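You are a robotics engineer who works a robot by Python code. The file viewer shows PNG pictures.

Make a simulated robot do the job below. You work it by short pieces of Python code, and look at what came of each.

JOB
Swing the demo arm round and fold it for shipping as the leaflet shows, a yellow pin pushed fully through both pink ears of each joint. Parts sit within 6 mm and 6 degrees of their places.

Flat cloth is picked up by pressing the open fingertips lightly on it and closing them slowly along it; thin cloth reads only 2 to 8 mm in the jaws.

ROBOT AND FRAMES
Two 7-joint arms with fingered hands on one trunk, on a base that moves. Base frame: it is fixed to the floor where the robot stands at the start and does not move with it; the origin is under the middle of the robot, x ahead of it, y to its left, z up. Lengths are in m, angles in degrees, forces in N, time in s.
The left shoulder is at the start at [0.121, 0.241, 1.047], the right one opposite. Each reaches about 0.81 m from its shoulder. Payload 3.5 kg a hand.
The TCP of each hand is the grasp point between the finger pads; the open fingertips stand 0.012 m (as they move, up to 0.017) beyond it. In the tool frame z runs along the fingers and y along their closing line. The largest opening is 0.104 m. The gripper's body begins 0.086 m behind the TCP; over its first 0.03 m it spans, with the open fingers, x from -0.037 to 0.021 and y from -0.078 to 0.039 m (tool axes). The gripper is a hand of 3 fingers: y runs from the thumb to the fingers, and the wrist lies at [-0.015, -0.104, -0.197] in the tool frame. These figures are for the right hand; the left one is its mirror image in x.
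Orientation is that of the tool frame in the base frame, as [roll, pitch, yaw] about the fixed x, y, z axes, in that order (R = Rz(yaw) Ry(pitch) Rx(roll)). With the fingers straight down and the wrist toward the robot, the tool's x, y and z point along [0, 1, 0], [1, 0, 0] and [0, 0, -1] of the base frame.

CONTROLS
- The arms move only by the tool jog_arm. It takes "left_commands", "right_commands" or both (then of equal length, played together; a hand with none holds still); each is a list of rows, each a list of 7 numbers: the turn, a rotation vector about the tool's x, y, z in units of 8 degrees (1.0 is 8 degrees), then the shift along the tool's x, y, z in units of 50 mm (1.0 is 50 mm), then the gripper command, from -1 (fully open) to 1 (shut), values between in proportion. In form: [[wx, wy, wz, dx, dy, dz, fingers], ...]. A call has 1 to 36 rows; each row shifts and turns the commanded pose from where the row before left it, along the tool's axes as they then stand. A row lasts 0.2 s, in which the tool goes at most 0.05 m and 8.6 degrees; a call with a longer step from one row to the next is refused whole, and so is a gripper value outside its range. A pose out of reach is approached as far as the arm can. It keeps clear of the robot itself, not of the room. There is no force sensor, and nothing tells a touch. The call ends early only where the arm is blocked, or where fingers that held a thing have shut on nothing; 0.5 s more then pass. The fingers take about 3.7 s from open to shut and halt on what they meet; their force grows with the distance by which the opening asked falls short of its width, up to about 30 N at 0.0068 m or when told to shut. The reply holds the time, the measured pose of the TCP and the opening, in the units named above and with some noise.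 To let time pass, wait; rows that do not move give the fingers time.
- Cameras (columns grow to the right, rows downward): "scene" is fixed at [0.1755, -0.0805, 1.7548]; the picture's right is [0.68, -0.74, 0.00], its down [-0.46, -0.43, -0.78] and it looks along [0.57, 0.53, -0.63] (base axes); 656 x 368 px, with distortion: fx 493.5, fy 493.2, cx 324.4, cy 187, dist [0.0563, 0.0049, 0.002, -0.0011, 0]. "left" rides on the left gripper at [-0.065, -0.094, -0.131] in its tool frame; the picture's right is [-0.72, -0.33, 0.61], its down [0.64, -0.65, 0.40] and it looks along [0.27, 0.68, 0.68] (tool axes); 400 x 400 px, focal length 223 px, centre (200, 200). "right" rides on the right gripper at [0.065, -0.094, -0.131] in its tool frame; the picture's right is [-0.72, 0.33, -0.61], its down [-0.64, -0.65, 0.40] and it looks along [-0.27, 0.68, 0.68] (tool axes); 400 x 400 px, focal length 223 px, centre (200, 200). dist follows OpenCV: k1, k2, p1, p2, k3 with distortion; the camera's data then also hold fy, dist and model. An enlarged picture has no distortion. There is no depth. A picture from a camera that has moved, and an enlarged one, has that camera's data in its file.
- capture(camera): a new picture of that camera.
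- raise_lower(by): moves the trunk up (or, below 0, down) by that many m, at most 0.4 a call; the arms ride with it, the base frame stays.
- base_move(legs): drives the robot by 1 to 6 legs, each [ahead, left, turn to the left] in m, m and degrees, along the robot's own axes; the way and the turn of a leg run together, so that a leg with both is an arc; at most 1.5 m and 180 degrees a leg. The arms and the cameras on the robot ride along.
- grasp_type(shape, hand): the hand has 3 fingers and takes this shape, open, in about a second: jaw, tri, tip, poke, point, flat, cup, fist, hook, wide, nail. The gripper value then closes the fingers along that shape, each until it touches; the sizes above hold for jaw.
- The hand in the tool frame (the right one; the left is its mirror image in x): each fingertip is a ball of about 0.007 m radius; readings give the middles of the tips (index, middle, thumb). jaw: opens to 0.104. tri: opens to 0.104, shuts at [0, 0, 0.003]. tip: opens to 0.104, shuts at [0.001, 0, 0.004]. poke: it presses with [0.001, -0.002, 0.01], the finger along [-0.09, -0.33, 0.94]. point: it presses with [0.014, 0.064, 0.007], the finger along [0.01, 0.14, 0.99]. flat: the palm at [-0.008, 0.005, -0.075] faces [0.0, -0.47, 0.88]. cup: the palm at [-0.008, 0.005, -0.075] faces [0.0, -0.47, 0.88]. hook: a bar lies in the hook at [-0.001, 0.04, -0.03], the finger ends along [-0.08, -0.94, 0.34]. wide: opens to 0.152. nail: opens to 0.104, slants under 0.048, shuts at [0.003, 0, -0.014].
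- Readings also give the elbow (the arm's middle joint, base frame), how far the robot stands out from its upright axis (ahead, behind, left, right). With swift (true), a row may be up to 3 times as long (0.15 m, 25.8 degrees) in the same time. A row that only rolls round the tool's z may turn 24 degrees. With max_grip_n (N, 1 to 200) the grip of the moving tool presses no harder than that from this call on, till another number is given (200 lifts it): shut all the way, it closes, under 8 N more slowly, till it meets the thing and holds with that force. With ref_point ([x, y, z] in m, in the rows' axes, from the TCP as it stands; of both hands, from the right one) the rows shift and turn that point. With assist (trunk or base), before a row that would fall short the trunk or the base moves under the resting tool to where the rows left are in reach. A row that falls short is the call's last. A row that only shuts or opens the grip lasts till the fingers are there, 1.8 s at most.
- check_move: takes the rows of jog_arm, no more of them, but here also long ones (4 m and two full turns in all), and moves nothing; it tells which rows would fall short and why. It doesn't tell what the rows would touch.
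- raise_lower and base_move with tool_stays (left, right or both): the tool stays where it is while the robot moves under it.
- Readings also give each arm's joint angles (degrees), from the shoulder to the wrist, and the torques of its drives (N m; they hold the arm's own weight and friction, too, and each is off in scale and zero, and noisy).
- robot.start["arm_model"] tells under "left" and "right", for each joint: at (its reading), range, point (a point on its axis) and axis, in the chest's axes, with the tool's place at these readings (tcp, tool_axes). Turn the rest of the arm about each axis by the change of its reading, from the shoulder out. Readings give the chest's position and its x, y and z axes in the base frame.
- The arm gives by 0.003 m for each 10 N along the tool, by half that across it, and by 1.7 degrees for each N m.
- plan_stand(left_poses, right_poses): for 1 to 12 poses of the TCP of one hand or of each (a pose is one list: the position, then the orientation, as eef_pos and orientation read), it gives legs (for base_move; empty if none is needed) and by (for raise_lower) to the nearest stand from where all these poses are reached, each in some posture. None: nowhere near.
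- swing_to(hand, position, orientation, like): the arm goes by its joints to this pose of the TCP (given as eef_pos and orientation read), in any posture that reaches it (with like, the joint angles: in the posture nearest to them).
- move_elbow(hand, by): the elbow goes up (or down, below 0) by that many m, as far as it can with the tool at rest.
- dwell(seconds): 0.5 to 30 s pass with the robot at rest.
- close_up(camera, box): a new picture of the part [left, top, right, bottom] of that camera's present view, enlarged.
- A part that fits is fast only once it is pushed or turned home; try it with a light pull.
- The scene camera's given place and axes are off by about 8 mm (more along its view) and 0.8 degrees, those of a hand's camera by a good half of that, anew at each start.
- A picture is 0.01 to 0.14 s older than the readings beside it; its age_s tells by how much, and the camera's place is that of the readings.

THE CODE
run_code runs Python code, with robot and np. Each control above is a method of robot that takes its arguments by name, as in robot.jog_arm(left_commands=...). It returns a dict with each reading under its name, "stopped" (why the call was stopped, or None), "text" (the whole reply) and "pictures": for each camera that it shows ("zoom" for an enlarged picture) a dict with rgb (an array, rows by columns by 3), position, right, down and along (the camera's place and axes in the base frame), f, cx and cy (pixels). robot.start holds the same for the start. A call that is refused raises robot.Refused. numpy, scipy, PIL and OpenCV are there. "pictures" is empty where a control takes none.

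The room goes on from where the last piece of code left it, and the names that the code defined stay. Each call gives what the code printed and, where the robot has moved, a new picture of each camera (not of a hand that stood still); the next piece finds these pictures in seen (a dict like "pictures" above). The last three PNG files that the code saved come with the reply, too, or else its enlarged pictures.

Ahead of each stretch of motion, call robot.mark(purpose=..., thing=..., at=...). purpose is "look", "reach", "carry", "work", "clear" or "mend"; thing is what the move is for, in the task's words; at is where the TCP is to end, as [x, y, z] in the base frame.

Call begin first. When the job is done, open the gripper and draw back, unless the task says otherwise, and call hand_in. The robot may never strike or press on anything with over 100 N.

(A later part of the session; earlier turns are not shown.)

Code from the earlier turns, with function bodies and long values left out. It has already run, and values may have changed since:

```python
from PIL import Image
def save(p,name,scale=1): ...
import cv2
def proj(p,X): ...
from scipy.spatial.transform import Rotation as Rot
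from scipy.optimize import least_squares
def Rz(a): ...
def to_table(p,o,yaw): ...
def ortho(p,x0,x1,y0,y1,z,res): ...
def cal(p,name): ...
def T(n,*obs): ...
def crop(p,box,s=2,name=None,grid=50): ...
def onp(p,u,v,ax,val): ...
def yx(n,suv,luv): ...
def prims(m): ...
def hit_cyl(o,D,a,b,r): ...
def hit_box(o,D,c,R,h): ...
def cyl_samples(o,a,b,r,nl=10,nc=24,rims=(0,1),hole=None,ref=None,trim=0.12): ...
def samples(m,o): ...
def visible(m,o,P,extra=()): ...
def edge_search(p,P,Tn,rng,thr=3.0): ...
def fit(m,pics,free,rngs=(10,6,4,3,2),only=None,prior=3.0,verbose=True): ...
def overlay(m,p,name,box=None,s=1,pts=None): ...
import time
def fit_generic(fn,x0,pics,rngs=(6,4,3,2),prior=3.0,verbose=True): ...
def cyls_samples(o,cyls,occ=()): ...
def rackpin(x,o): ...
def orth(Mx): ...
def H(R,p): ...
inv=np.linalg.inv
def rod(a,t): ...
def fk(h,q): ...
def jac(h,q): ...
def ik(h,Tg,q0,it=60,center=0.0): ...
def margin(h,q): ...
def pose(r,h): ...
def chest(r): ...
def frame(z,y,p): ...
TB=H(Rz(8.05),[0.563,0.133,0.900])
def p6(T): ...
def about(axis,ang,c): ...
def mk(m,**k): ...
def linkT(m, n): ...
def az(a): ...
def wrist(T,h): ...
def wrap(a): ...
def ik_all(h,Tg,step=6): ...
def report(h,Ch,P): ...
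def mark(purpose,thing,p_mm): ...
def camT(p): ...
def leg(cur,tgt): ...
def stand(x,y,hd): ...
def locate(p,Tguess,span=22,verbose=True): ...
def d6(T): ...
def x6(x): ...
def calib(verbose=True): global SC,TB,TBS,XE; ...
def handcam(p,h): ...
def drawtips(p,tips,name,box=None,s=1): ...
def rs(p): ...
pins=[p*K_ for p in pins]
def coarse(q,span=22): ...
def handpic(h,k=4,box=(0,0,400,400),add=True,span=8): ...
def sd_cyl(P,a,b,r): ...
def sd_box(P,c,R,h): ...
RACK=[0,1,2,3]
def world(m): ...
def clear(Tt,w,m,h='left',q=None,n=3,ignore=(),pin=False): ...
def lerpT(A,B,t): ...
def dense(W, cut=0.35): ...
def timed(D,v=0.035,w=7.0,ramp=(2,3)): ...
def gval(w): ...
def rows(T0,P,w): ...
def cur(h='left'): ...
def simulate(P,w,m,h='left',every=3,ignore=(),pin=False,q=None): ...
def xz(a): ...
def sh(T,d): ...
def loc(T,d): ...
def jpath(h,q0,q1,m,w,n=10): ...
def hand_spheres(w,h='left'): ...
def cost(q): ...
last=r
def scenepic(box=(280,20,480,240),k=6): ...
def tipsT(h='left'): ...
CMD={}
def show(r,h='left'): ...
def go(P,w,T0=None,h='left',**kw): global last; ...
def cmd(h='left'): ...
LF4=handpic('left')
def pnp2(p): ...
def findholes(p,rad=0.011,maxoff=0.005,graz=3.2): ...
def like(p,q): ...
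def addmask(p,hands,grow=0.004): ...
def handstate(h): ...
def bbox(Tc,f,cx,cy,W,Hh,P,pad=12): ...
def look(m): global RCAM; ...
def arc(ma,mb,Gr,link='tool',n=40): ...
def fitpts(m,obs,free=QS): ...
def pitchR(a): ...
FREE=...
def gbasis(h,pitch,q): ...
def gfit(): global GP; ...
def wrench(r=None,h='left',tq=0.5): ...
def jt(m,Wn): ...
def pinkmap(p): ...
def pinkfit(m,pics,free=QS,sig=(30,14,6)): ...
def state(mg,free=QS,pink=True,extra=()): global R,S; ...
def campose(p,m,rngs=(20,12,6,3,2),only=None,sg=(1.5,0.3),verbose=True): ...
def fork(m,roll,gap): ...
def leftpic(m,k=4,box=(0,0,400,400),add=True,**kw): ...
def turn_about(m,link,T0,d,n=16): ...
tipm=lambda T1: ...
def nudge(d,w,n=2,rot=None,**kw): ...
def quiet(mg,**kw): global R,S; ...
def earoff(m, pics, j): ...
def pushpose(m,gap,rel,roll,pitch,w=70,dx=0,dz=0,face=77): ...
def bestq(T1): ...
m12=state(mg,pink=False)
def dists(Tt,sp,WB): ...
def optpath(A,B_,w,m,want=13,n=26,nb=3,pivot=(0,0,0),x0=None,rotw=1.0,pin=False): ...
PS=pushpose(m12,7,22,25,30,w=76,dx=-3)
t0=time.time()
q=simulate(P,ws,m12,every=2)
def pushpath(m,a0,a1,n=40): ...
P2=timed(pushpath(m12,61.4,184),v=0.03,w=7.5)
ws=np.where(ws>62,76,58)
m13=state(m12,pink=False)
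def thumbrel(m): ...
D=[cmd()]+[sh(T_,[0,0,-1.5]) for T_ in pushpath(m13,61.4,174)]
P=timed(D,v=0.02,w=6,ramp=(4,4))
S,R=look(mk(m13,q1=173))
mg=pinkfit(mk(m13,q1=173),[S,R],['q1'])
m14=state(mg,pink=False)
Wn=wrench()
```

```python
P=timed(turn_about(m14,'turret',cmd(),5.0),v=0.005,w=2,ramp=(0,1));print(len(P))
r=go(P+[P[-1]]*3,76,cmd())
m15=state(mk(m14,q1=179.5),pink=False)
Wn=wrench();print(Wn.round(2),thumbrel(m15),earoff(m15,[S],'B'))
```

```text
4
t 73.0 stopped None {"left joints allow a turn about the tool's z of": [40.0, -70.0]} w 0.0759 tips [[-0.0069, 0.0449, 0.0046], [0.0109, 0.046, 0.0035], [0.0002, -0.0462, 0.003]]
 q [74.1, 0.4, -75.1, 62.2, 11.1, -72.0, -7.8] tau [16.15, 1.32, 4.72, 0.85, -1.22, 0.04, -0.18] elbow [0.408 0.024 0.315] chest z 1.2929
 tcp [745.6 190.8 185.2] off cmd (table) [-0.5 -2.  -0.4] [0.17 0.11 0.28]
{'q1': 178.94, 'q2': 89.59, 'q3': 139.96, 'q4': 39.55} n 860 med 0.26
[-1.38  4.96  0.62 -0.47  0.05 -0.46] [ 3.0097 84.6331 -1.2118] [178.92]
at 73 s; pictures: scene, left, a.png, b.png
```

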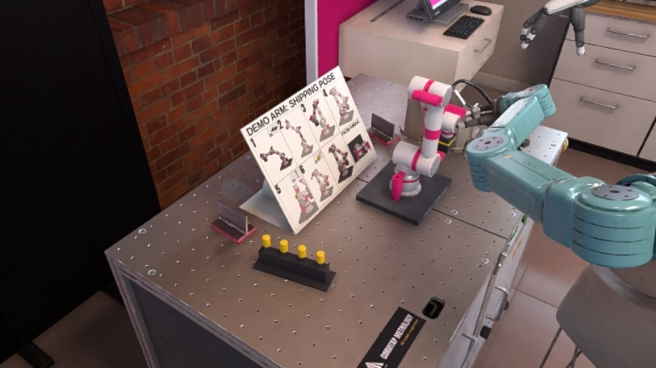

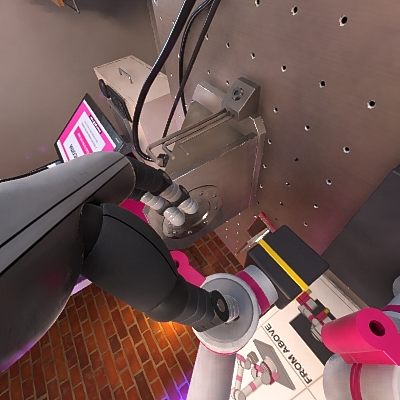

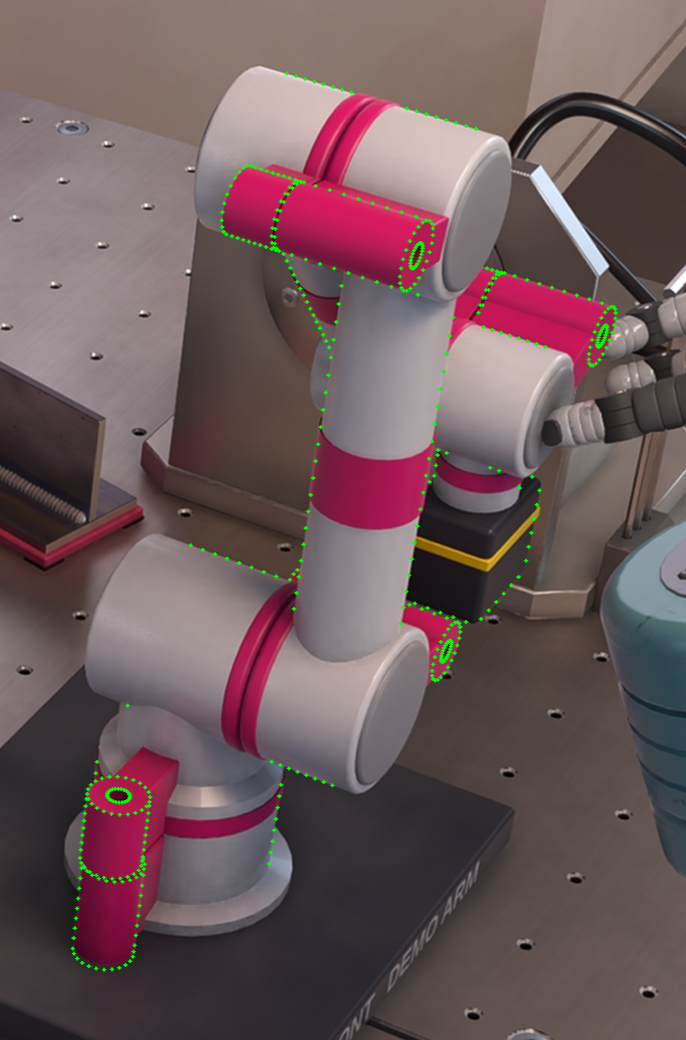

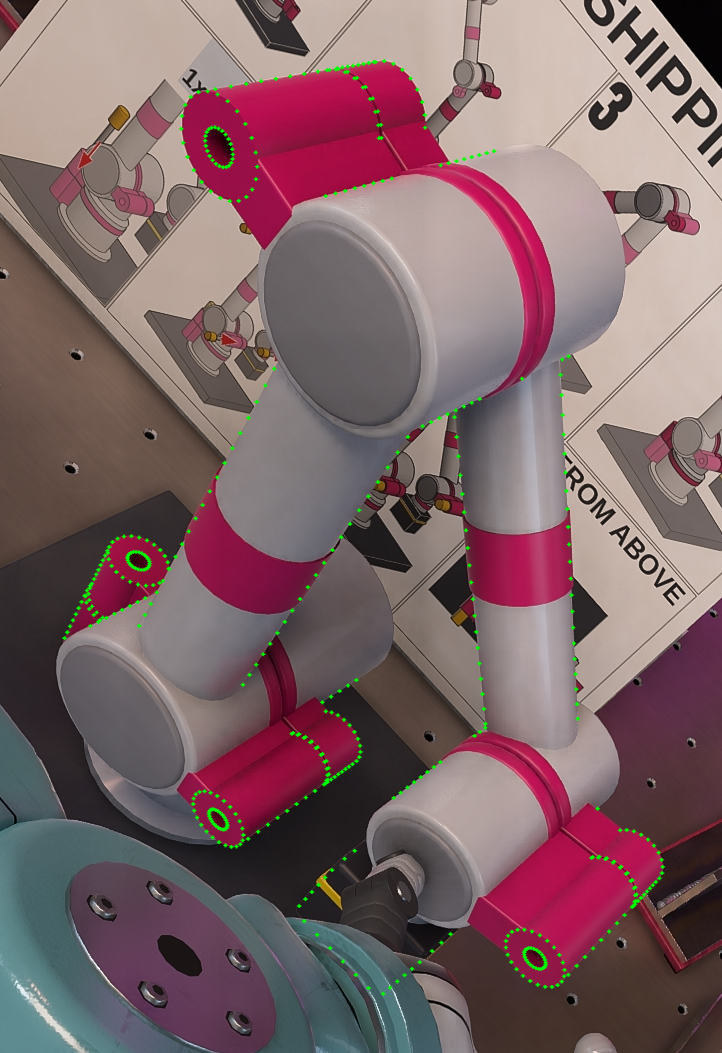

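```python
P=turn_about(m15,'turret',cmd(),1.0,n=3)[1:]
r=go(P+[P[-1]]*2,76,cmd())
m16=quiet(mk(m15,q1=180))
print(earoff(m16,[S],'B'))
Ch=inv(TB)@chest(last)
BH=prims(mk(m16,q1=180))[0]['eB1'][1]*1000;print(BH)
for a in (50,60,70,80,90,100):
    print(a,[clear(frame([0,0,-1],az(a),BH+[0,0,z]),w,m16,n=2) for z,w in((19,16),(19,32),(85,16))])
report('left',Ch,{'pick%d_%d'%(k,a):frame([0,0,-1],az(a),[*pins[k][:2],74]) for k in(0,3) for a in (60,80,100)})
report('left',Ch,{'base%d_%d'%(z,a):frame([0,0,-1],az(a),BH+[0,0,z]) for z in(19,90) for a in (60,80)})
```

```text
t 73.9 stopped None {"left joints allow a turn about the tool's z of": [40.0, -70.0]} w 0.0764 tips [[-0.0069, 0.0449, 0.0046], [0.0109, 0.046, 0.0035], [0.0002, -0.0462, 0.003]]
 q [74.6, -1.3, -75.0, 59.0, 11.1, -71.8, -7.8] tau [16.69, -0.38, 4.83, 1.27, -1.03, 0.13, -0.18] elbow [0.417 0.017 0.321] chest z 1.2929
 tcp [749.7 195.4 185. ] off cmd (table) [ 2.2 -0.1 -0.6] [0.08 0.58 0.45]
{'q1': 179.99, 'q2': 89.6, 'q3': 139.98, 'q4': 39.56} n 866 med 0.26
[179.95]
[536.0374 274.74    90.9398]
50 [[(0.0, 'hS0', 'index1'), (8.0, 'xT', 'index2')], [(-2.6, 'hS0', 'index2'), (6.2, 'xT', 'index2')], [(14.2, 'eE0', 'camera'), (15.7, 'eE1', 'flange')]]
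60 [[(2.6, 'hS0', 'index1'), (8.2, 'weB1', 'indextip')], [(0.5, 'hS0', 'index2'), (10.4, 'xT', 'index2')], [(4.5, 'eE0', 'camera'), (9.4, 'weE0', 'camera')]]
70 [[(3.3, 'eE0', 'flange'), (5.6, 'hS0', 'index2')], [(3.3, 'eE0', 'flange'), (4.2, 'hS0', 'index2')], [(-3.4, 'eE0', 'flange'), (1.0, 'weE0', 'camera')]]
80 [[(-7.5, 'eE0', 'flange'), (-1.6, 'weE0', 'flange')], [(-7.5, 'eE0', 'flange'), (-1.6, 'weE0', 'flange')], [(-16.0, 'eE0', 'flange'), (-4.5, 'weE0', 'flange')]]
90 [[(-16.0, 'eE0', 'flange'), (-12.2, 'weE0', 'flange')], [(-16.0, 'eE0', 'flange'), (-12.2, 'weE0', 'flange')], [(-28.5, 'eE0', 'flange'), (-17.6, 'weE0', 'flange')]]
100 [[(-21.0, 'eE0', 'flange'), (-19.2, 'weE0', 'flange')], [(-21.0, 'eE0', 'flange'), (-19.2, 'weE0', 'flange')], [(-38.6, 'eE0', 'flange'), (-30.6, 'weE0', 'flange')]]
pick0_60 | [ -5  50  23  97  52 -67  -2] m47 el[ 0.02 -0.05  0.22] z[0.15 0.51] | [ 94   6 117  97 132  73  68] m29 el[0.35 0.08 0.4 ] z[0.15 0.51]
pick0_80 | [ -3  46  21 103  34 -73  22] m41 el[ 0.04 -0.05  0.21] z[0.14 0.51] | [ -26   86    6  103 -134   44 -119] m30 el[-0.02  0.    0.38] z[0.18 0.51]
pick0_100 | [ -3  62   4 105  30 -75  62] m39 el[ 0.01 -0.02  0.27] z[0.14 0.50] | [  67   86  -89  105 -140   58  -92] m24 el[0.   0.02 0.39] z[0.17 0.50]
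pick3_60 | [ 39  51   3  46  56 -62 -31] m44 el[0.11 0.06 0.27] z[0.25 0.40] | [ 83  26 109  46 126  63  98] m38 el[0.24 0.11 0.35] z[0.25 0.40]
pick3_80 | [ 32  54  -5  59  46 -58   6] m57 el[0.09 0.04 0.27] z[0.23 0.43] | [ 84  17 107  59 126  53 112] m38 el[0.29 0.1  0.35] z[0.23 0.43]
pick3_100 | [ 48  67 -50  63  49 -53  50] m61 el[0.07 0.06 0.32] z[0.22 0.44] | [  80   70 -100   63 -118   42 -120] m46 el[0.07 0.07 0.38] z[0.23 0.44]
base19_60 | [ 82  43 -92  84  50 -57  61] m55 el[0.21 0.11 0.36] z[0.19 0.47] | [  92   42 -108   84 -125   51 -113] m39 el[0.22 0.11 0.4 ] z[0.21 0.47]
base19_80 | [ 86  38 -97  82  47 -69  83] m46 el[0.24 0.11 0.37] z[0.19 0.48] | [  95   36 -112   82 -126   63  -91] m35 el[0.25 0.11 0.4 ] z[0.19 0.48]
base90_60 | [ 91  45 -92  87  58 -63  58] m52 el[0.2  0.11 0.4 ] z[0.22 0.52] | [  97   44 -100   87 -119   60 -120] m45 el[0.21 0.11 0.42] z[0.24 0.52]
base90_80 | [  99   39 -105   85   58  -71   83] m42 el[0.23 0.11 0.43] z[0.22 0.51] | [  99   39 -105   85 -122   71  -97] m42 el[0.23 0.11 0.43] z[0.22 0.51]
at 74 s; pictures: scene, left, a.png
```

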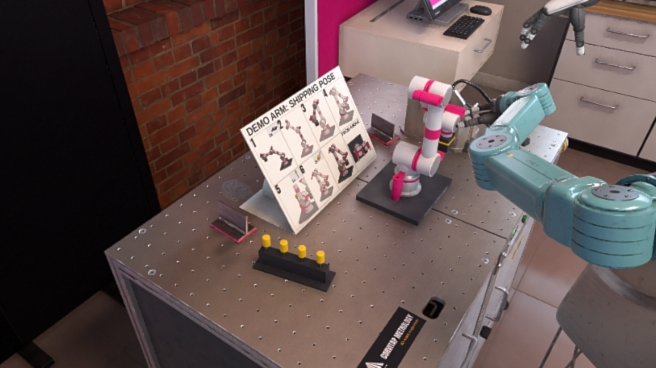

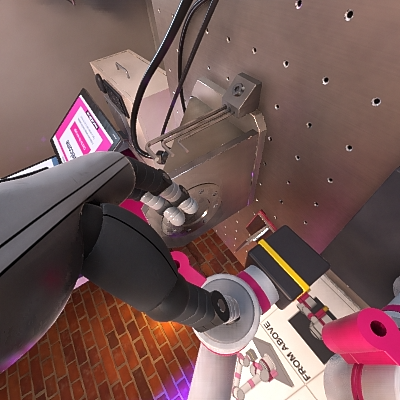

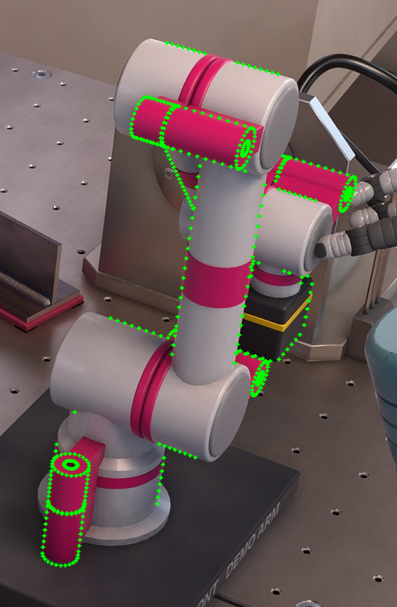

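```python
def pingrip(a,lean,laz,depth=13):
    # hand pose about an upright pin whose top is at the origin; the hand leans toward azimuth laz
    T1=H(rod(np.cross([0,0,1],az(laz)),np.radians(lean)),[0,0,0])@frame([0,0,-1],az(a),[0,0,0])
    T1[:3,3]=np.array([0,0,-depth])/1000-T1[:3,:3]@[0.002,0.0005,0.0035];return T1
for a in (50,65,80):
    for lean in (8,12,16):
        Gp=pingrip(a,lean,172)
        print(a,lean,(Gp[:3,:3].T@[0,0,-1]).round(2),[clear(sh(Gp,BH+[0,0,z]),w,m16,n=2,ignore=('eB1','weB1')) for z,w in((31,14),(31,30),(100,14))])
```

```text
50 8 [ 0.12 -0.07  0.99] [[(3.9, 'hS0', 'index2'), (10.1, 'xT', 'index2')], [(0.5, 'hS0', 'index2'), (7.7, 'xT', 'index2')], [(28.9, 'eE0', 'camera'), (30.0, 'eE1', 'palm')]]
50 12 [ 0.18 -0.11  0.98] [[(5.3, 'hS0', 'index2'), (11.4, 'xT', 'index2')], [(1.8, 'hS0', 'index2'), (8.1, 'xT', 'indextip')], [(32.8, 'hS0', 'indextip'), (35.5, 'eE1', 'palm')]]
50 16 [ 0.23 -0.15  0.96] [[(6.8, 'hS0', 'index2'), (12.0, 'xT', 'indextip')], [(2.8, 'hS0', 'indextip'), (8.4, 'xT', 'indextip')], [(33.6, 'hS0', 'indextip'), (40.7, 'eE1', 'palm')]]
65 8 [ 0.13 -0.04  0.99] [[(6.7, 'hS0', 'index2'), (13.8, 'xT', 'index2')], [(4.5, 'hS0', 'index2'), (12.7, 'xT', 'indextip')], [(9.0, 'eE0', 'camera'), (16.0, 'weE0', 'camera')]]
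65 12 [ 0.2  -0.06  0.98] [[(8.1, 'hS0', 'index2'), (14.1, 'xT', 'indextip')], [(5.7, 'hS0', 'index2'), (12.8, 'xT', 'indextip')], [(15.4, 'eE0', 'camera'), (21.3, 'weE0', 'camera')]]
65 16 [ 0.26 -0.08  0.96] [[(9.2, 'hS0', 'index2'), (14.2, 'xT', 'indextip')], [(6.5, 'hS0', 'indextip'), (13.0, 'xT', 'indextip')], [(20.9, 'eE0', 'camera'), (28.1, 'weE0', 'camera')]]
80 8 [ 0.14 -0.    0.99] [[(10.6, 'hS0', 'index2'), (13.0, 'eE0', 'flange')], [(9.8, 'hS0', 'index2'), (13.0, 'eE0', 'flange')], [(-6.4, 'eE0', 'camera'), (-4.4, 'weE0', 'camera')]]
80 12 [ 0.21 -0.01  0.98] [[(11.7, 'hS0', 'index2'), (17.3, 'xT', 'indextip')], [(10.7, 'hS0', 'index2'), (18.3, 'xT', 'indextip')], [(-4.7, 'eE0', 'camera'), (2.5, 'weE0', 'camera')]]
80 16 [ 0.28 -0.01  0.96] [[(12.5, 'hS0', 'indextip'), (17.4, 'xT', 'indextip')], [(11.3, 'hS0', 'indextip'), (18.5, 'xT', 'indextip')], [(0.9, 'eE0', 'camera'), (4.8, 'weE0', 'camera')]]
at 74 s; pictures: none, as the robot has not moved
```

```python
GB=pingrip(64,12,172)
def pintop(k): return np.r_[pins[k][:2],86.8]
PK=sh(H(Rz(-16),[0,0,0])@GB,pintop(0));print(clear(PK,36,m16,n=4))
A1=sh(cmd(),[-12,-75,-3]);A3=sh(PK,[6,-10,75])
A2=lerpT(A1,A3,0.5);A2[:3,3]=[0.45,0.12,0.18]
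P=timed(dense([cmd(),A1,A2,A3,PK],cut=[(0.7,0.25),(0.45,0.45),(0.25,0.55)]),v=0.04,w=7,ramp=(3,4));print(len(P))
ws=np.r_[[76]*4,[36]*(len(P)-4)]
simulate(P,np.maximum(36,np.minimum(76,76-5.6*(np.arange(len(P))-5))),m16,every=2)
print(robot.check_move(left_commands=rows(cmd(),P,ws))['text'])
```

```text
[(6.9, 'pin1', 'middle2'), (8.2, 'pin0', 'index2'), (21.2, 'rack', 'middletip'), (42.0, 'pin2', 'middle1')]
21
0 [746. 186. 185.] [ 74   0 -75  63  11 -73  -7] e0.0 el [0.41 0.02 0.32] [(7.8, 'hW1', 'thumbtip'), (10.7, 'weW1', 'thumbtip')]
2 [729. 141. 183.] [ 71   2 -76  75   9 -83  -2] e0.0 el [0.4  0.02 0.3 ] [(42.9, 'eW1', 'middletip'), (45.1, 'weW1', 'middletip')]
4 [655. 120. 182.] [ 66  14 -72  99  11 -94   6] e0.0 el [0.34 0.05 0.28] [(51.0, 'hW1', 'middletip'), (54.5, 'weW1', 'middletip')]
6 [576. 120. 181.] [ 60  28 -64 117  15 -98  13] e0.0 el [0.27 0.07 0.26] [(54.7, 'hS1', 'middletip'), (55.2, 'tU', 'middletip')]
8 [498. 127. 179.] [ 52  43 -54 130  23 -95  21] e0.0 el [0.18 0.07 0.27] [(65.7, 'hS1', 'middletip'), (66.9, 'tU', 'middle2')]
10 [423. 148. 175.] [ 41  63 -42 135  36 -80  28] e0.0 el [0.07 0.05 0.3 ] [(112.4, 'eE0', 'middle1'), (116.3, 'tU', 'middle1')]
12 [352. 182. 169.] [ 28  86 -34 130  50 -53  32] e0.0 el [-0.    0.02  0.39] [(156.9, 'table', 'thumbtip'), (165.9, 'eE0', 'palm')]
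14 [286. 224. 162.] [ 21 102 -38 117  76 -26  20] e0.0 el [-0.02 -0.    0.46] [(111.3, 'pin0', 'thumbtip'), (129.0, 'rack', 'thumbtip')]
16 [221. 265. 146.] [ 28 100 -49  98 123 -26 -23] e0.0 el [-0.02 -0.01  0.45] [(53.5, 'pin0', 'middletip'), (67.3, 'pin1', 'middletip')]
18 [200. 282. 101.] [ 31  94 -56  87 133 -27 -37] e0.0 el [-0.02  0.    0.41] [(11.2, 'pin0', 'middletip'), (17.4, 'pin1', 'middletip')]
20 [198. 286.  78.] [ 31  91 -58  84 136 -27 -41] e0.0 el [-0.01  0.01  0.4 ] [(6.9, 'pin1', 'middle2'), (8.2, 'pin0', 'index2')]
every row is in reach
left fingertips at the last pose, as now bent (base frame): [[0.76, 0.473, 0.961], [0.746, 0.483, 0.957], [0.705, 0.401, 0.955]]
at 74 s; pictures: scene
```

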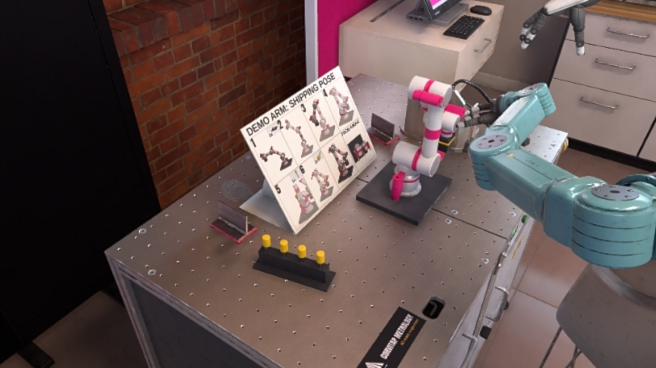

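```python
mark('reach','yellow pin',PK[:3,3]*1000)
r=go(P,ws,cmd())
FREE.append(('left',3.93,last['left_joint angles'],last['left_joint torques']));gfit()
m17=quiet(m16)
Lp=handpic('left',k=4,span=4);calib()
Tseen=camT(Lp)@inv(XE['left']);print('seen vs plan',d6(inv(PK)@Tseen))
print('pin in tool',(inv(Tseen)@np.r_[(pintop(0)-[0,0,13])/1000,1])[:3]*1000)
drawtips(Lp,np.array(last['left_fingertips'])@Tseen[:3,:3].T+Tseen[:3,3],'b.png',box=(500,650,1100,1250),s=2)
```

```text
t 78.5 stopped None {"left joints allow a turn about the tool's z of": [60.0, 0.0]} w 0.0363 tips [[-0.006, 0.0252, 0.0039], [0.0111, 0.0249, 0.0038], [0.0001, -0.0261, 0.0029]]
 q [35.3, 91.5, -62.1, 84.4, 135.6, -26.6, -40.8] tau [4.91, 11.23, 5.57, -0.48, 0.21, 0.38, 0.03] elbow [-0.013  0.008  0.404] chest z 1.2935
 tcp [195.6 285.   81.2] off cmd (table) [-2.9 -0.6  3.6] [0.04 0.26 0.12]
{'q1': 179.99, 'q2': 89.61, 'q3': 139.98, 'q4': 39.62} n 977 med 0.25
locate (7.413865089416504, 0.0, 0, 0) 24 0.15 [0.1613 0.1822 0.2182]
[ 11.46  -5.38 -19.66  -0.02   0.01   0.14  -4.25   2.31  -0.5    0.51  -0.2    0.04   0.01  -1.63  -2.27   0.53  -0.16  -0.58   0.67   0.07   0.11  -0.03
   0.05  -0.04   0.04  -0.11  -0.07  -0.01]
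[0.81 0.72 0.5  0.04 0.03 0.08 0.38 0.49 0.51 0.05 0.05 0.06 0.61 0.66 0.69 0.07 0.07 0.09 0.96 0.71 0.74 0.07 0.67 0.7  0.07 0.67 0.69 0.07]
[[ 1.   -0.49  0.62 -0.04 -0.05  0.05]
 [ 0.56 -0.25  0.68 -0.08 -0.08  0.09]
 [-0.79  0.34 -0.55 -0.01  0.1  -0.14]
 [ 0.05  1.17 -0.69  0.04  0.07  0.05]
 [-0.24  0.98 -0.51  0.1  -0.1  -0.04]
 [ 0.05 -0.41 -0.15 -0.11  0.03  0.  ]
 [-0.56 -0.52  0.25  0.08  0.04 -0.06]
 [-0.24  0.02 -0.    0.01  0.    0.01]]
[575.   129.18 880.34  -0.02   0.01   8.18]
seen vs plan [ 0.72 -1.76 -4.18  0.13  0.22 -0.07]
pin in tool [1.2459 2.2745 7.6826]
at 79 s; pictures: scene, left, a.png, b.png
```

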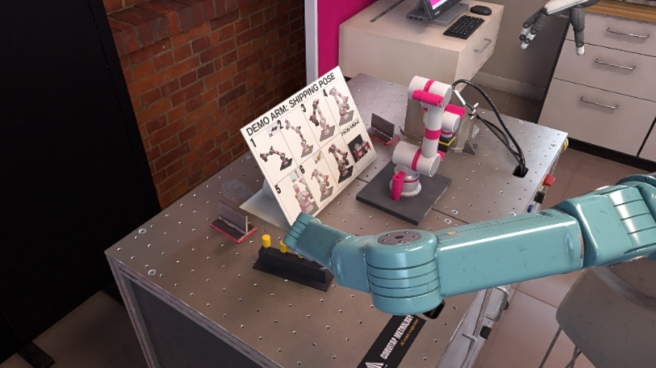

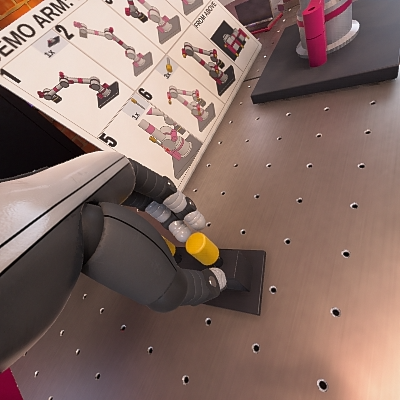

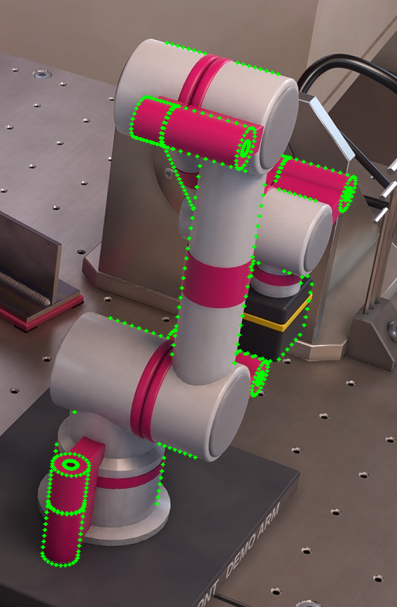

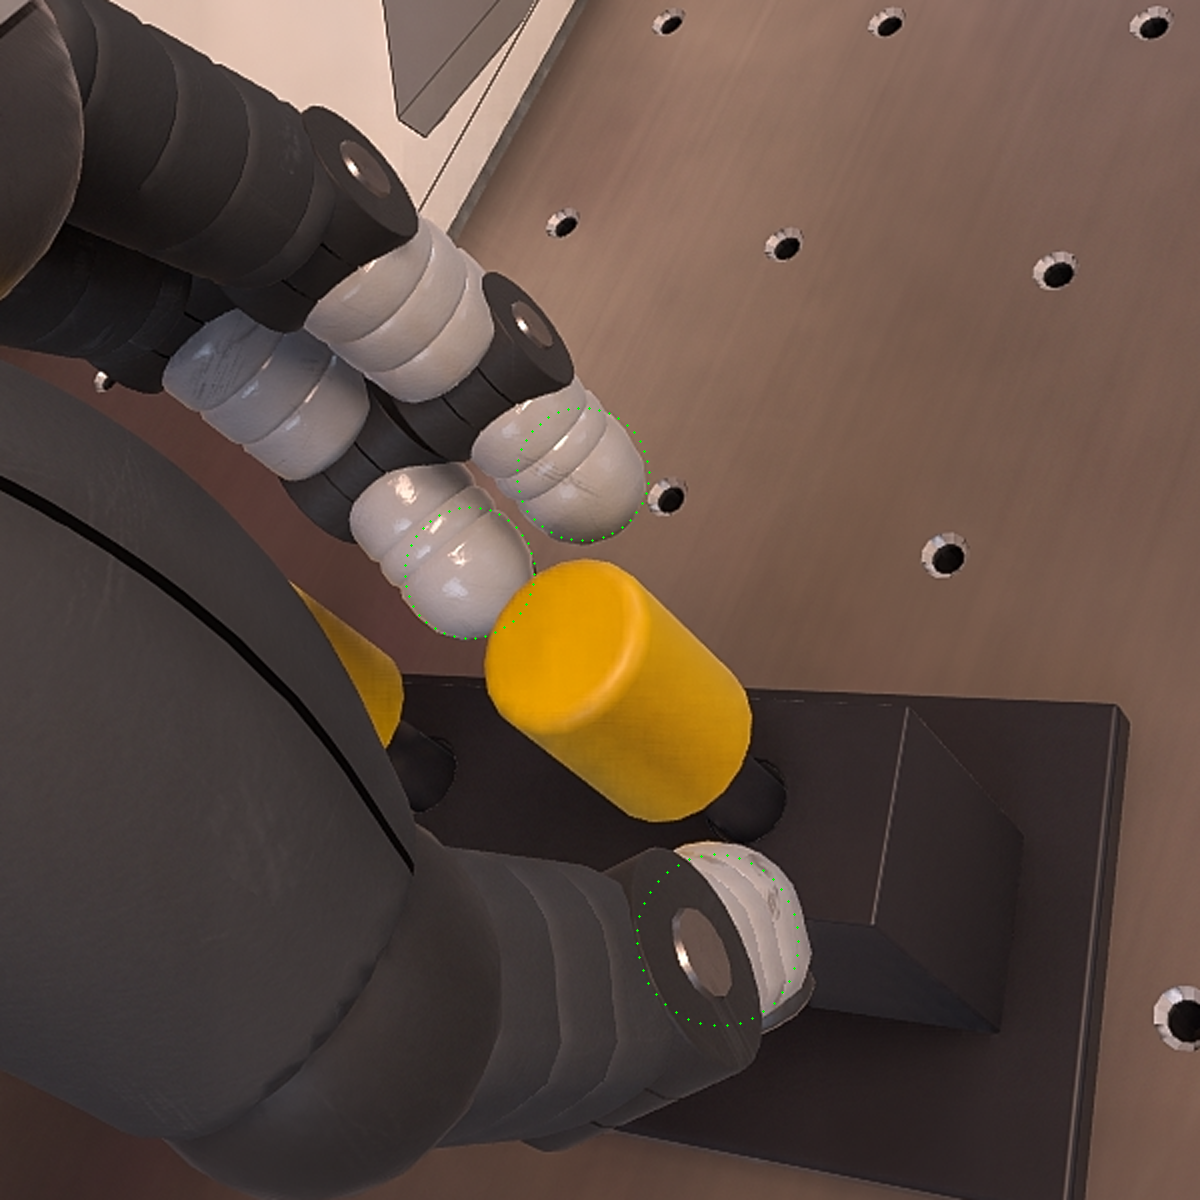

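```python
Lp=handpic('left',k=4,span=0,add=False);Tseen=camT(Lp)@inv(XE['left']);print('seen vs plan',d6(inv(PK)@Tseen))
CMD['left']=TB@Tseen
r=go([PK,PK],[32,0],cmd(),max_grip_n=20)
Lq=handpic('left',k=5,span=0,add=False);Tseen=camT(Lq)@inv(XE['left']);print('seen vs plan',d6(inv(PK)@Tseen))
pts=np.concatenate([cyl_samples(Lq['position'],np.r_[pins[0][:2],55.5]/1000,pintop(0)/1000,0.009)[0]])
q=crop(Lq,(650,850,1350,1550),1.8);im=q['rgb'].copy()
for u,v in proj(q,pts): cv2.circle(im,(int(u),int(v)),2,(0,255,0),-1)
Image.fromarray(im).save('a.png')
```

```text
locate None 20 0.19 [0.1613 0.1821 0.2181]
seen vs plan [ 0.72 -1.75 -4.14  0.11  0.23 -0.06]
t 80.6 stopped None {"left joints allow a turn about the tool's z of": [60.0, 0.0]} w 0.011 tips [[-0.0057, 0.0116, 0.0044], [0.011, 0.012, 0.0035], [0.0006, -0.0134, 0.003]]
 q [35.2, 90.7, -62.0, 83.9, 134.9, -26.4, -40.5] tau [5.61, 10.41, 5.86, -0.55, 0.28, 0.28, 0.02] elbow [-0.01   0.008  0.399] chest z 1.2935
 tcp [197.8 285.8  77.1] off cmd (table) [-0.6  0.2 -0.5] [ 0.11  0.32 -0.13]
locate None 24 0.24 [0.1637 0.1828 0.2132]
seen vs plan [ 0.67  0.01  0.84  0.1   0.33 -0.09]
at 81 s; pictures: scene, left, a.png
```

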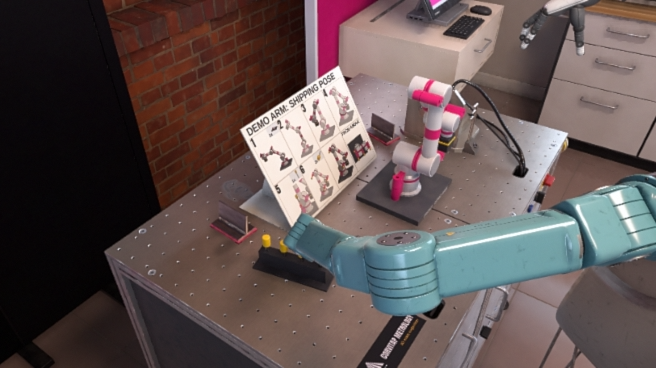

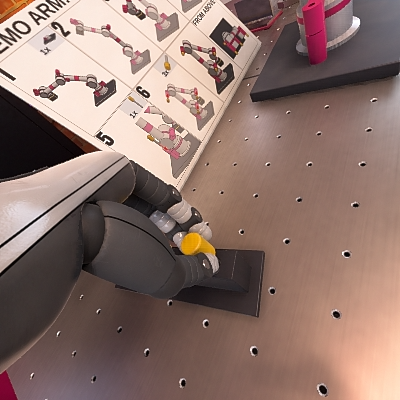

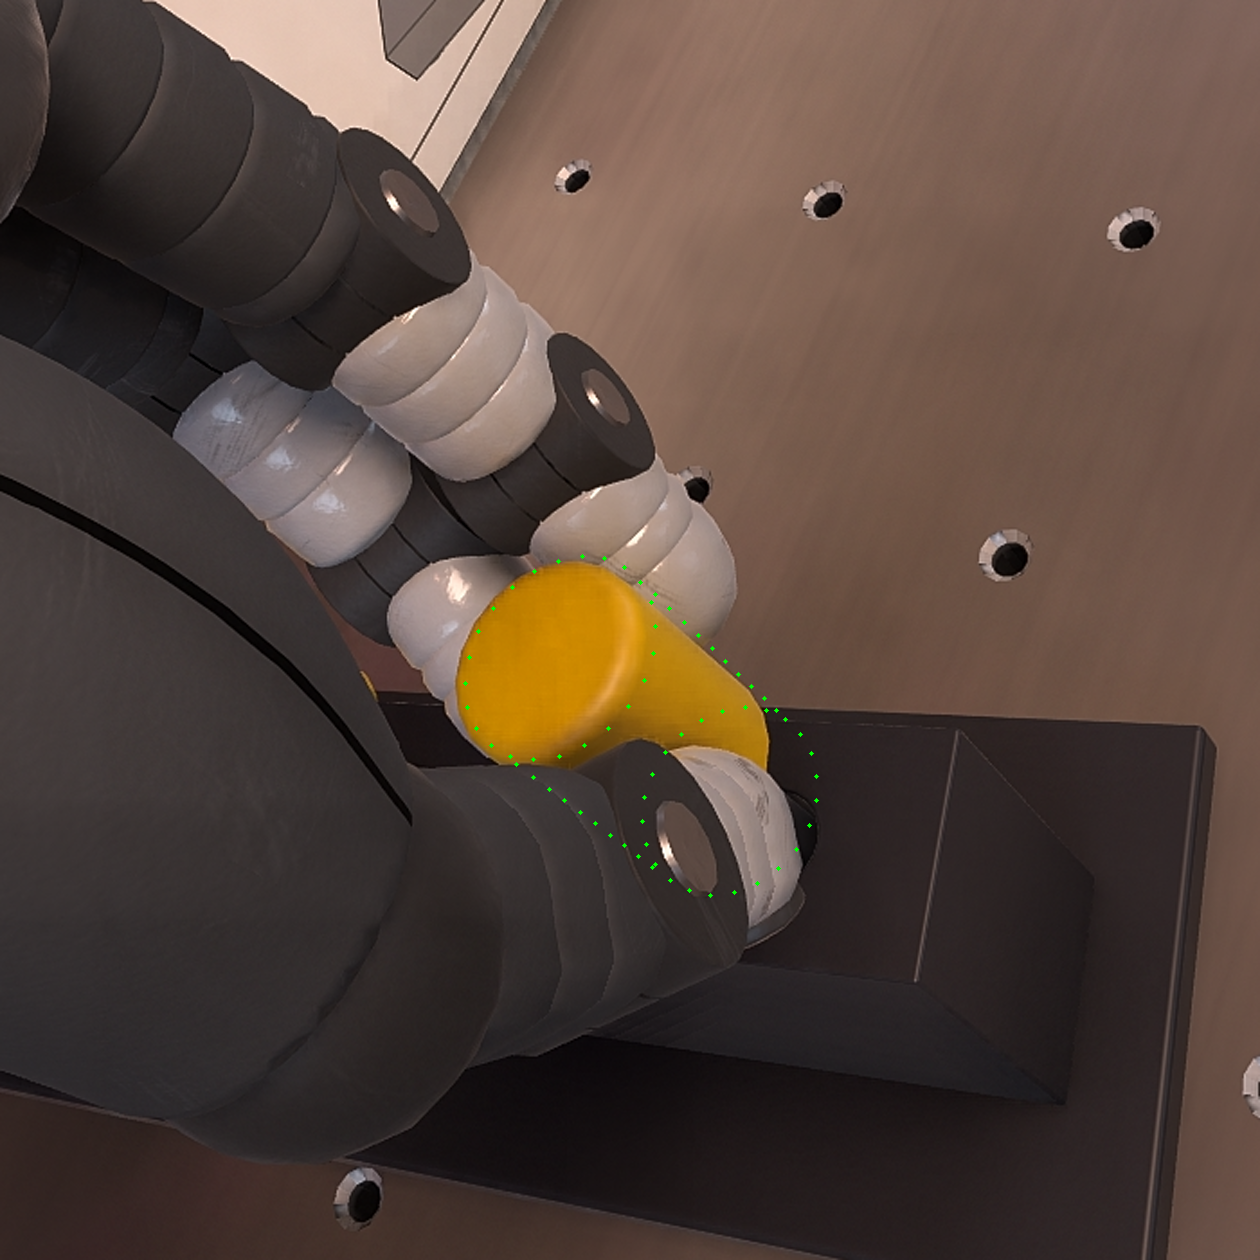

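```python
BH=prims(m17)[0]['eB1'][1]*1000
HV=sh(GB,BH+[-3,0,87+12])
U1=sh(PK,[0,0,104]);U2=sh(HV,[-70,0,2])
P=timed(dense([cmd(),sh(PK,[0,0,52])]),v=0.016,ramp=(2,0))
P+=timed(dense([P[-1],U1,U2,HV],cut=[(0.95,0.25),(0.3,0.5)]),v=0.034,w=6,ramp=(1,4));print(len(P))
simulate(P,14,m17,every=3,ignore=('pin0',))
print(robot.check_move(left_commands=rows(cmd(),P,0))['text'])
mark('carry','yellow pin',sh(GB,BH+[0,0,29])[:3,3]*1000)
r=go(P,0,cmd());RACK.remove(0)
Lp=leftpic(m17,k=6,box=(100,100,360,360),add=False)
Sx=scenepic((365,125,435,205));save(Sx,'a.png',3)
overlay(m17,Lp,'b.png',box=(300,500,1300,1500),s=1.4);
```

```text
19
0 [198. 286.  82.] [ 35  91 -62  84 135 -27 -40] e0.0 el [-0.01  0.01  0.4 ] [(7.1, 'pin1', 'middle2'), (24.8, 'rack', 'middletip')]
3 [198. 286. 117.] [ 37  95 -60  87 131 -30 -35] e0.0 el [-0.02  0.    0.42] [(25.8, 'pin1', 'middletip'), (59.4, 'rack', 'middletip')]
6 [217. 285. 171.] [ 39  98 -52  93 120 -34 -19] e0.0 el [-0.02 -0.01  0.44] [(78.8, 'pin1', 'middletip'), (101.5, 'pin2', 'middletip')]
9 [311. 280. 182.] [ 38  86 -40 102  83 -43  22] e0.0 el [0.   0.02 0.39] [(141.6, 'pin1', 'middletip'), (151.2, 'rack', 'thumbtip')]
12 [407. 276. 182.] [ 47  67 -40 104  58 -60  43] e0.0 el [0.06 0.06 0.33] [(130.7, 'eE0', 'camera'), (131.8, 'eB1', 'indextip')]
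15 [496. 274. 182.] [ 56  50 -45  98  46 -70  51] e0.0 el [0.15 0.08 0.3 ] [(46.2, 'eE0', 'camera'), (53.9, 'weE0', 'camera')]
18 [534. 274. 181.] [ 60  44 -48  92  42 -71  51] e0.0 el [0.18 0.09 0.3 ] [(18.7, 'eE0', 'camera'), (25.0, 'weE0', 'camera')]
every row is in reach
left fingertips at the last pose, as now bent (base frame): [[1.076, 0.485, 1.057], [1.06, 0.491, 1.055], [1.063, 0.463, 1.056]]
t 84.9 stopped None {"left joints allow a turn about the tool's z of": [90.0, -100.0]} w 0.0099 tips [[-0.0057, 0.0116, 0.0044], [0.012, 0.0109, 0.003], [-0.0002, -0.0119, 0.0028]]
 q [59.8, 43.2, -48.1, 91.7, 42.3, -70.8, 51.3] tau [13.61, 2.7, 5.8, 2.08, -0.42, 0.65, 0.01] elbow [0.185 0.088 0.296] chest z 1.294
 tcp [536.9 275.  178.2] off cmd (table) [ 3.   1.5 -2.5] [ 0.06 -0.02 -0.19]
campose [-0.61 -0.62 -0.83 -0.15 -0.08  0.02] 139 0.25
seen - reading (tool) [ 0.28 -0.23 -1.24  0.06  0.12 -0.11]
at 85 s; pictures: scene, left, a.png, b.png
```

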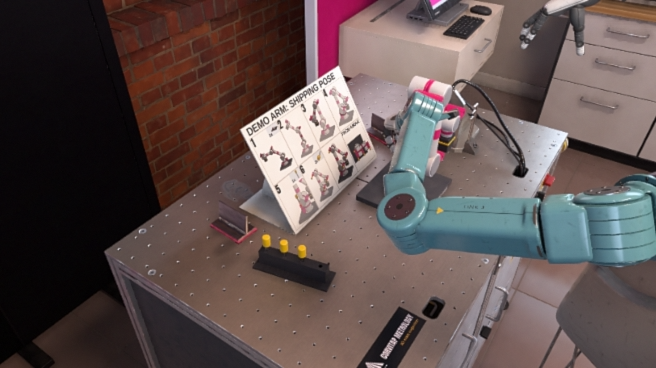

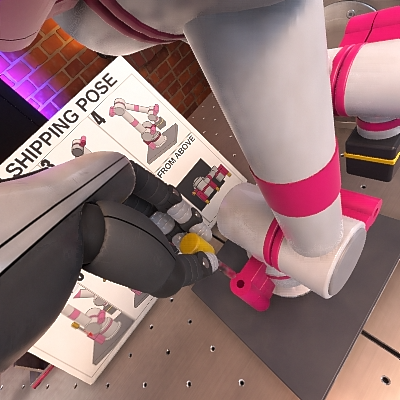

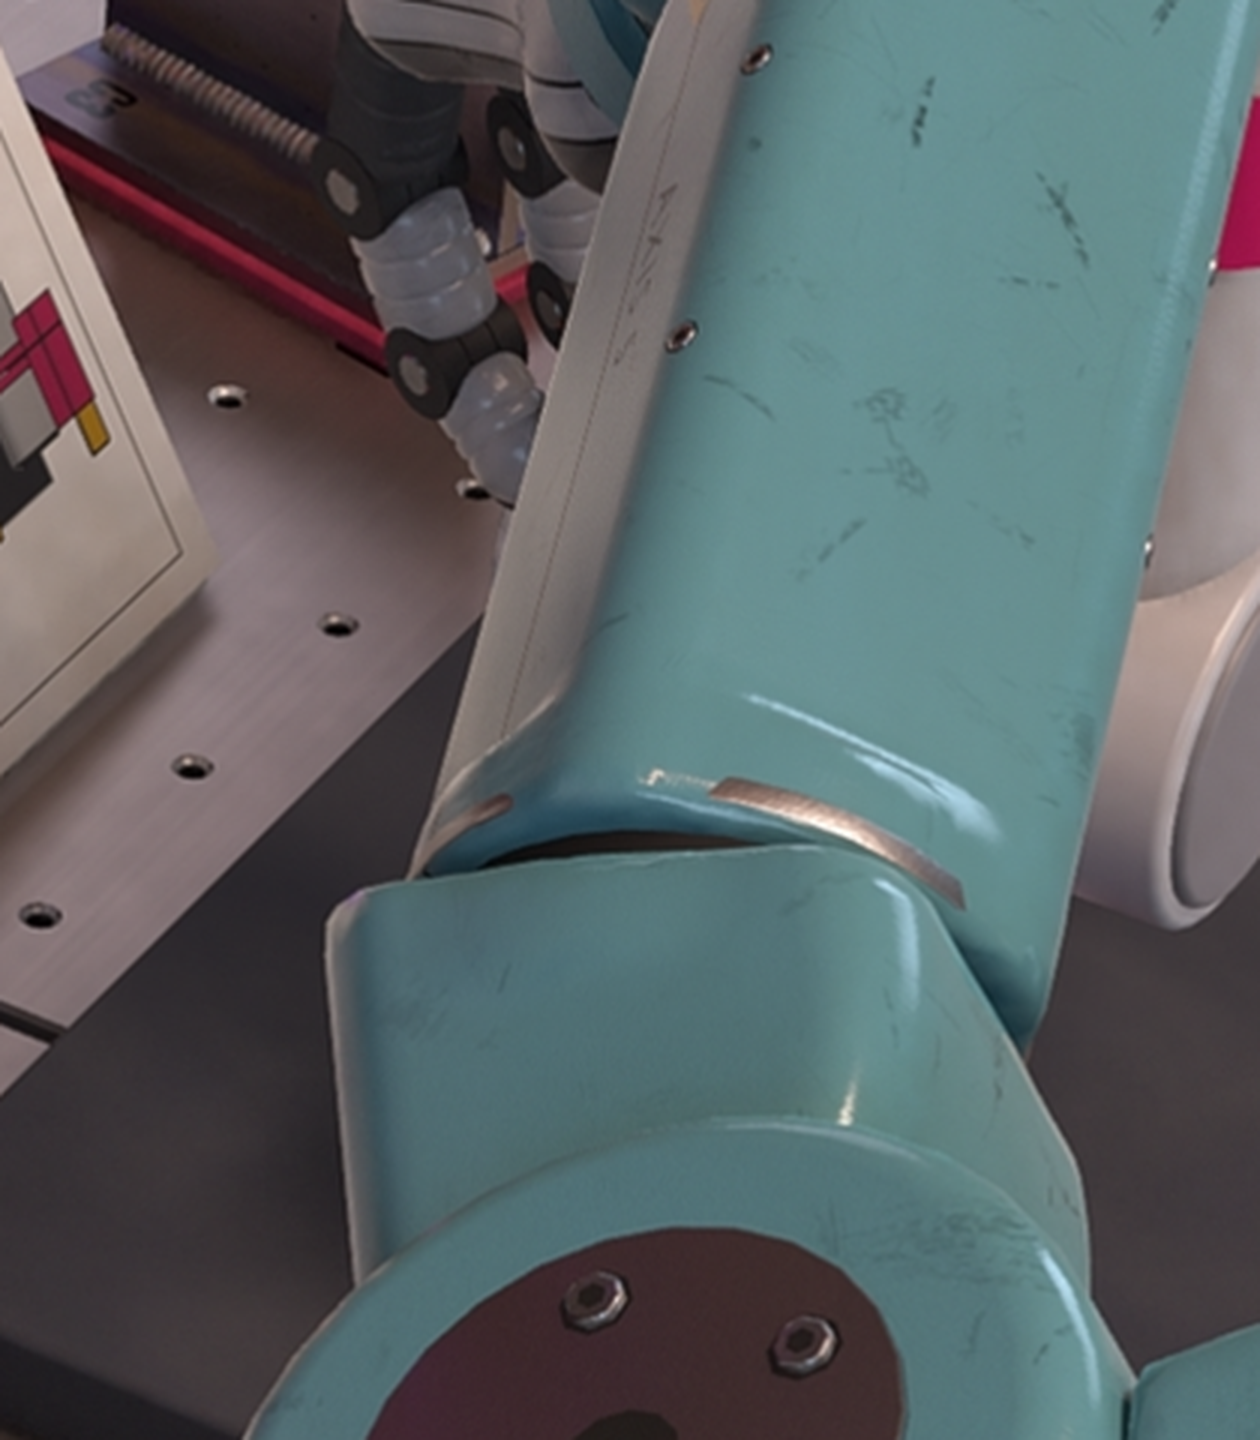

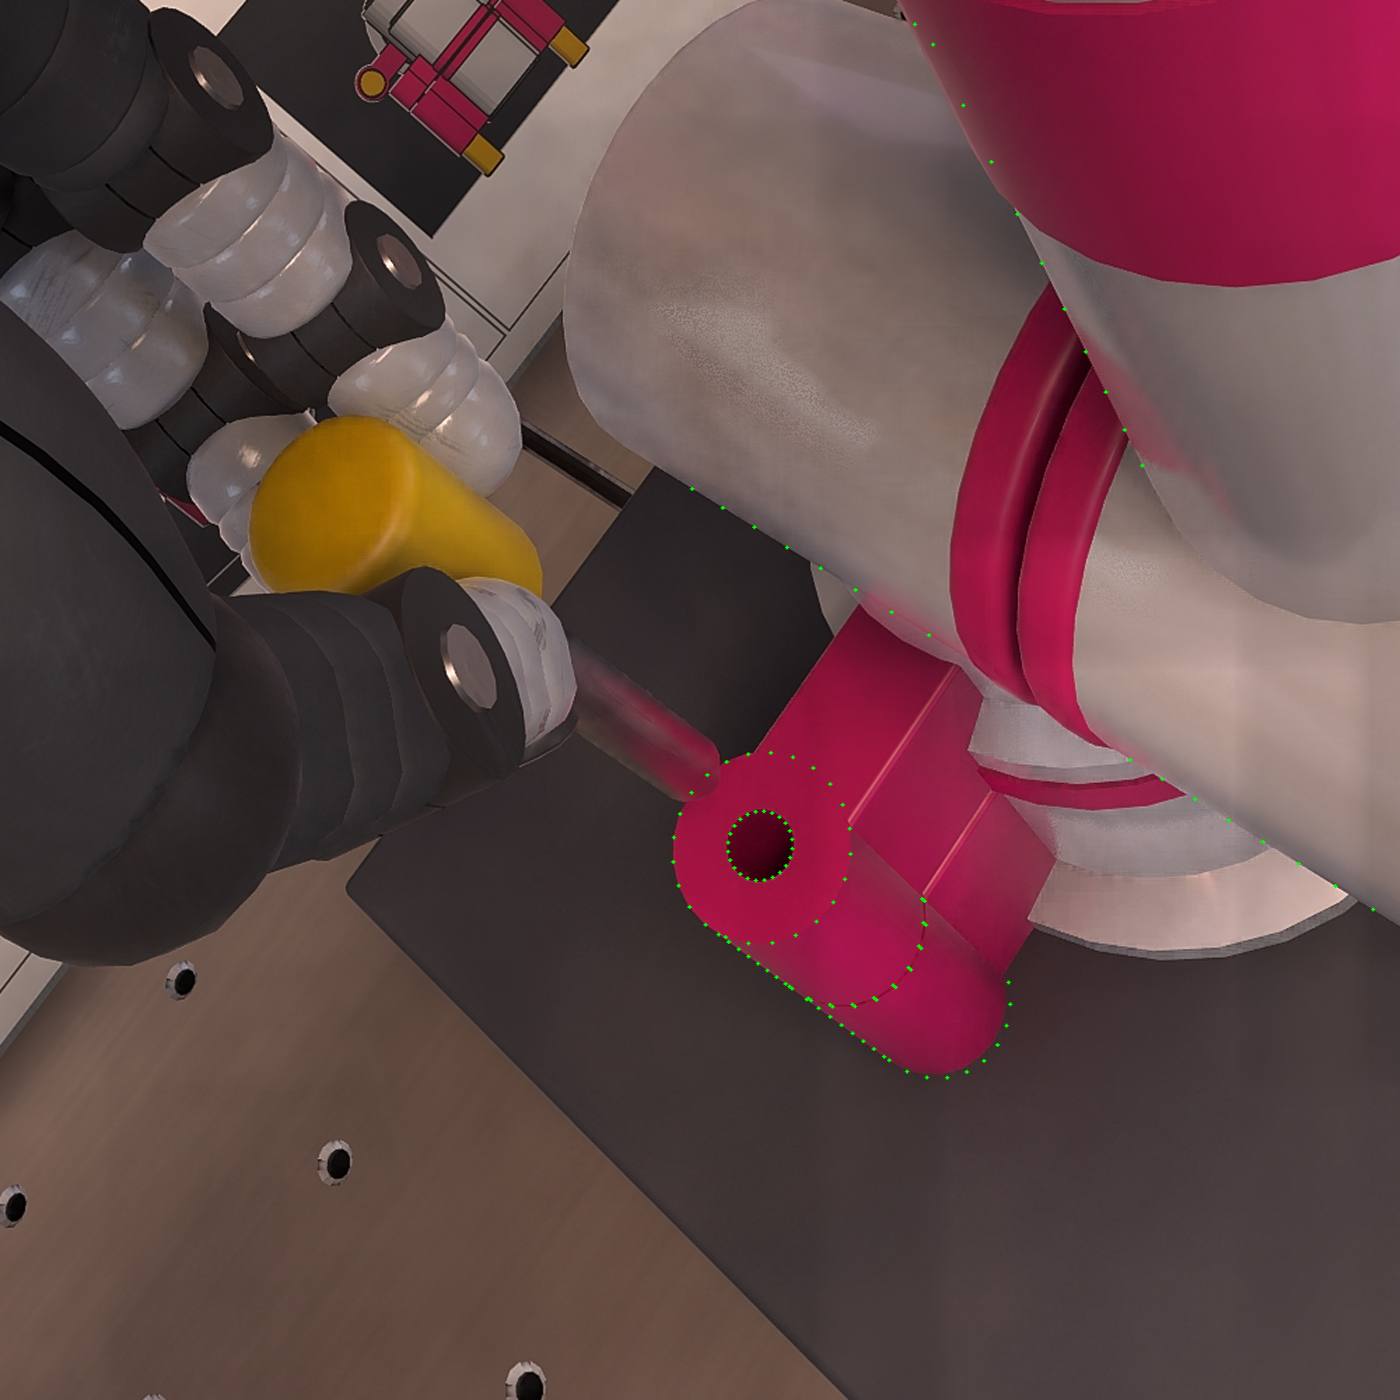

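```python
S,R=look(m17)
c=proj(R,(BH+[0,0,40])/1000).astype(int)
Rq=overlay(m17,R,'a.png',box=(c[0]-170,c[1]-170,c[0]+170,c[1]+170),s=4)
Lp=leftpic(m17,k=6,box=(100,100,360,360),add=False)
c=proj(Lp,(BH+[0,0,20])/1000).astype(int)
Lq=crop(Lp,(c[0]-130,c[1]-130,c[0]+130,c[1]+130),5,'b.png')
Image.fromarray((255*(Lq['rgb']/255.)**0.6).astype(np.uint8)).save('b.png')
q=crop(LF4,(900,650,1060,810),8,'c.png')
```

```text
campose [-0.62 -0.64 -0.83 -0.16 -0.08  0.02] 140 0.26
seen - reading (tool) [ 0.28 -0.23 -1.24  0.07  0.12 -0.12]
at 85 s; pictures: a.png, b.png, c.png
```

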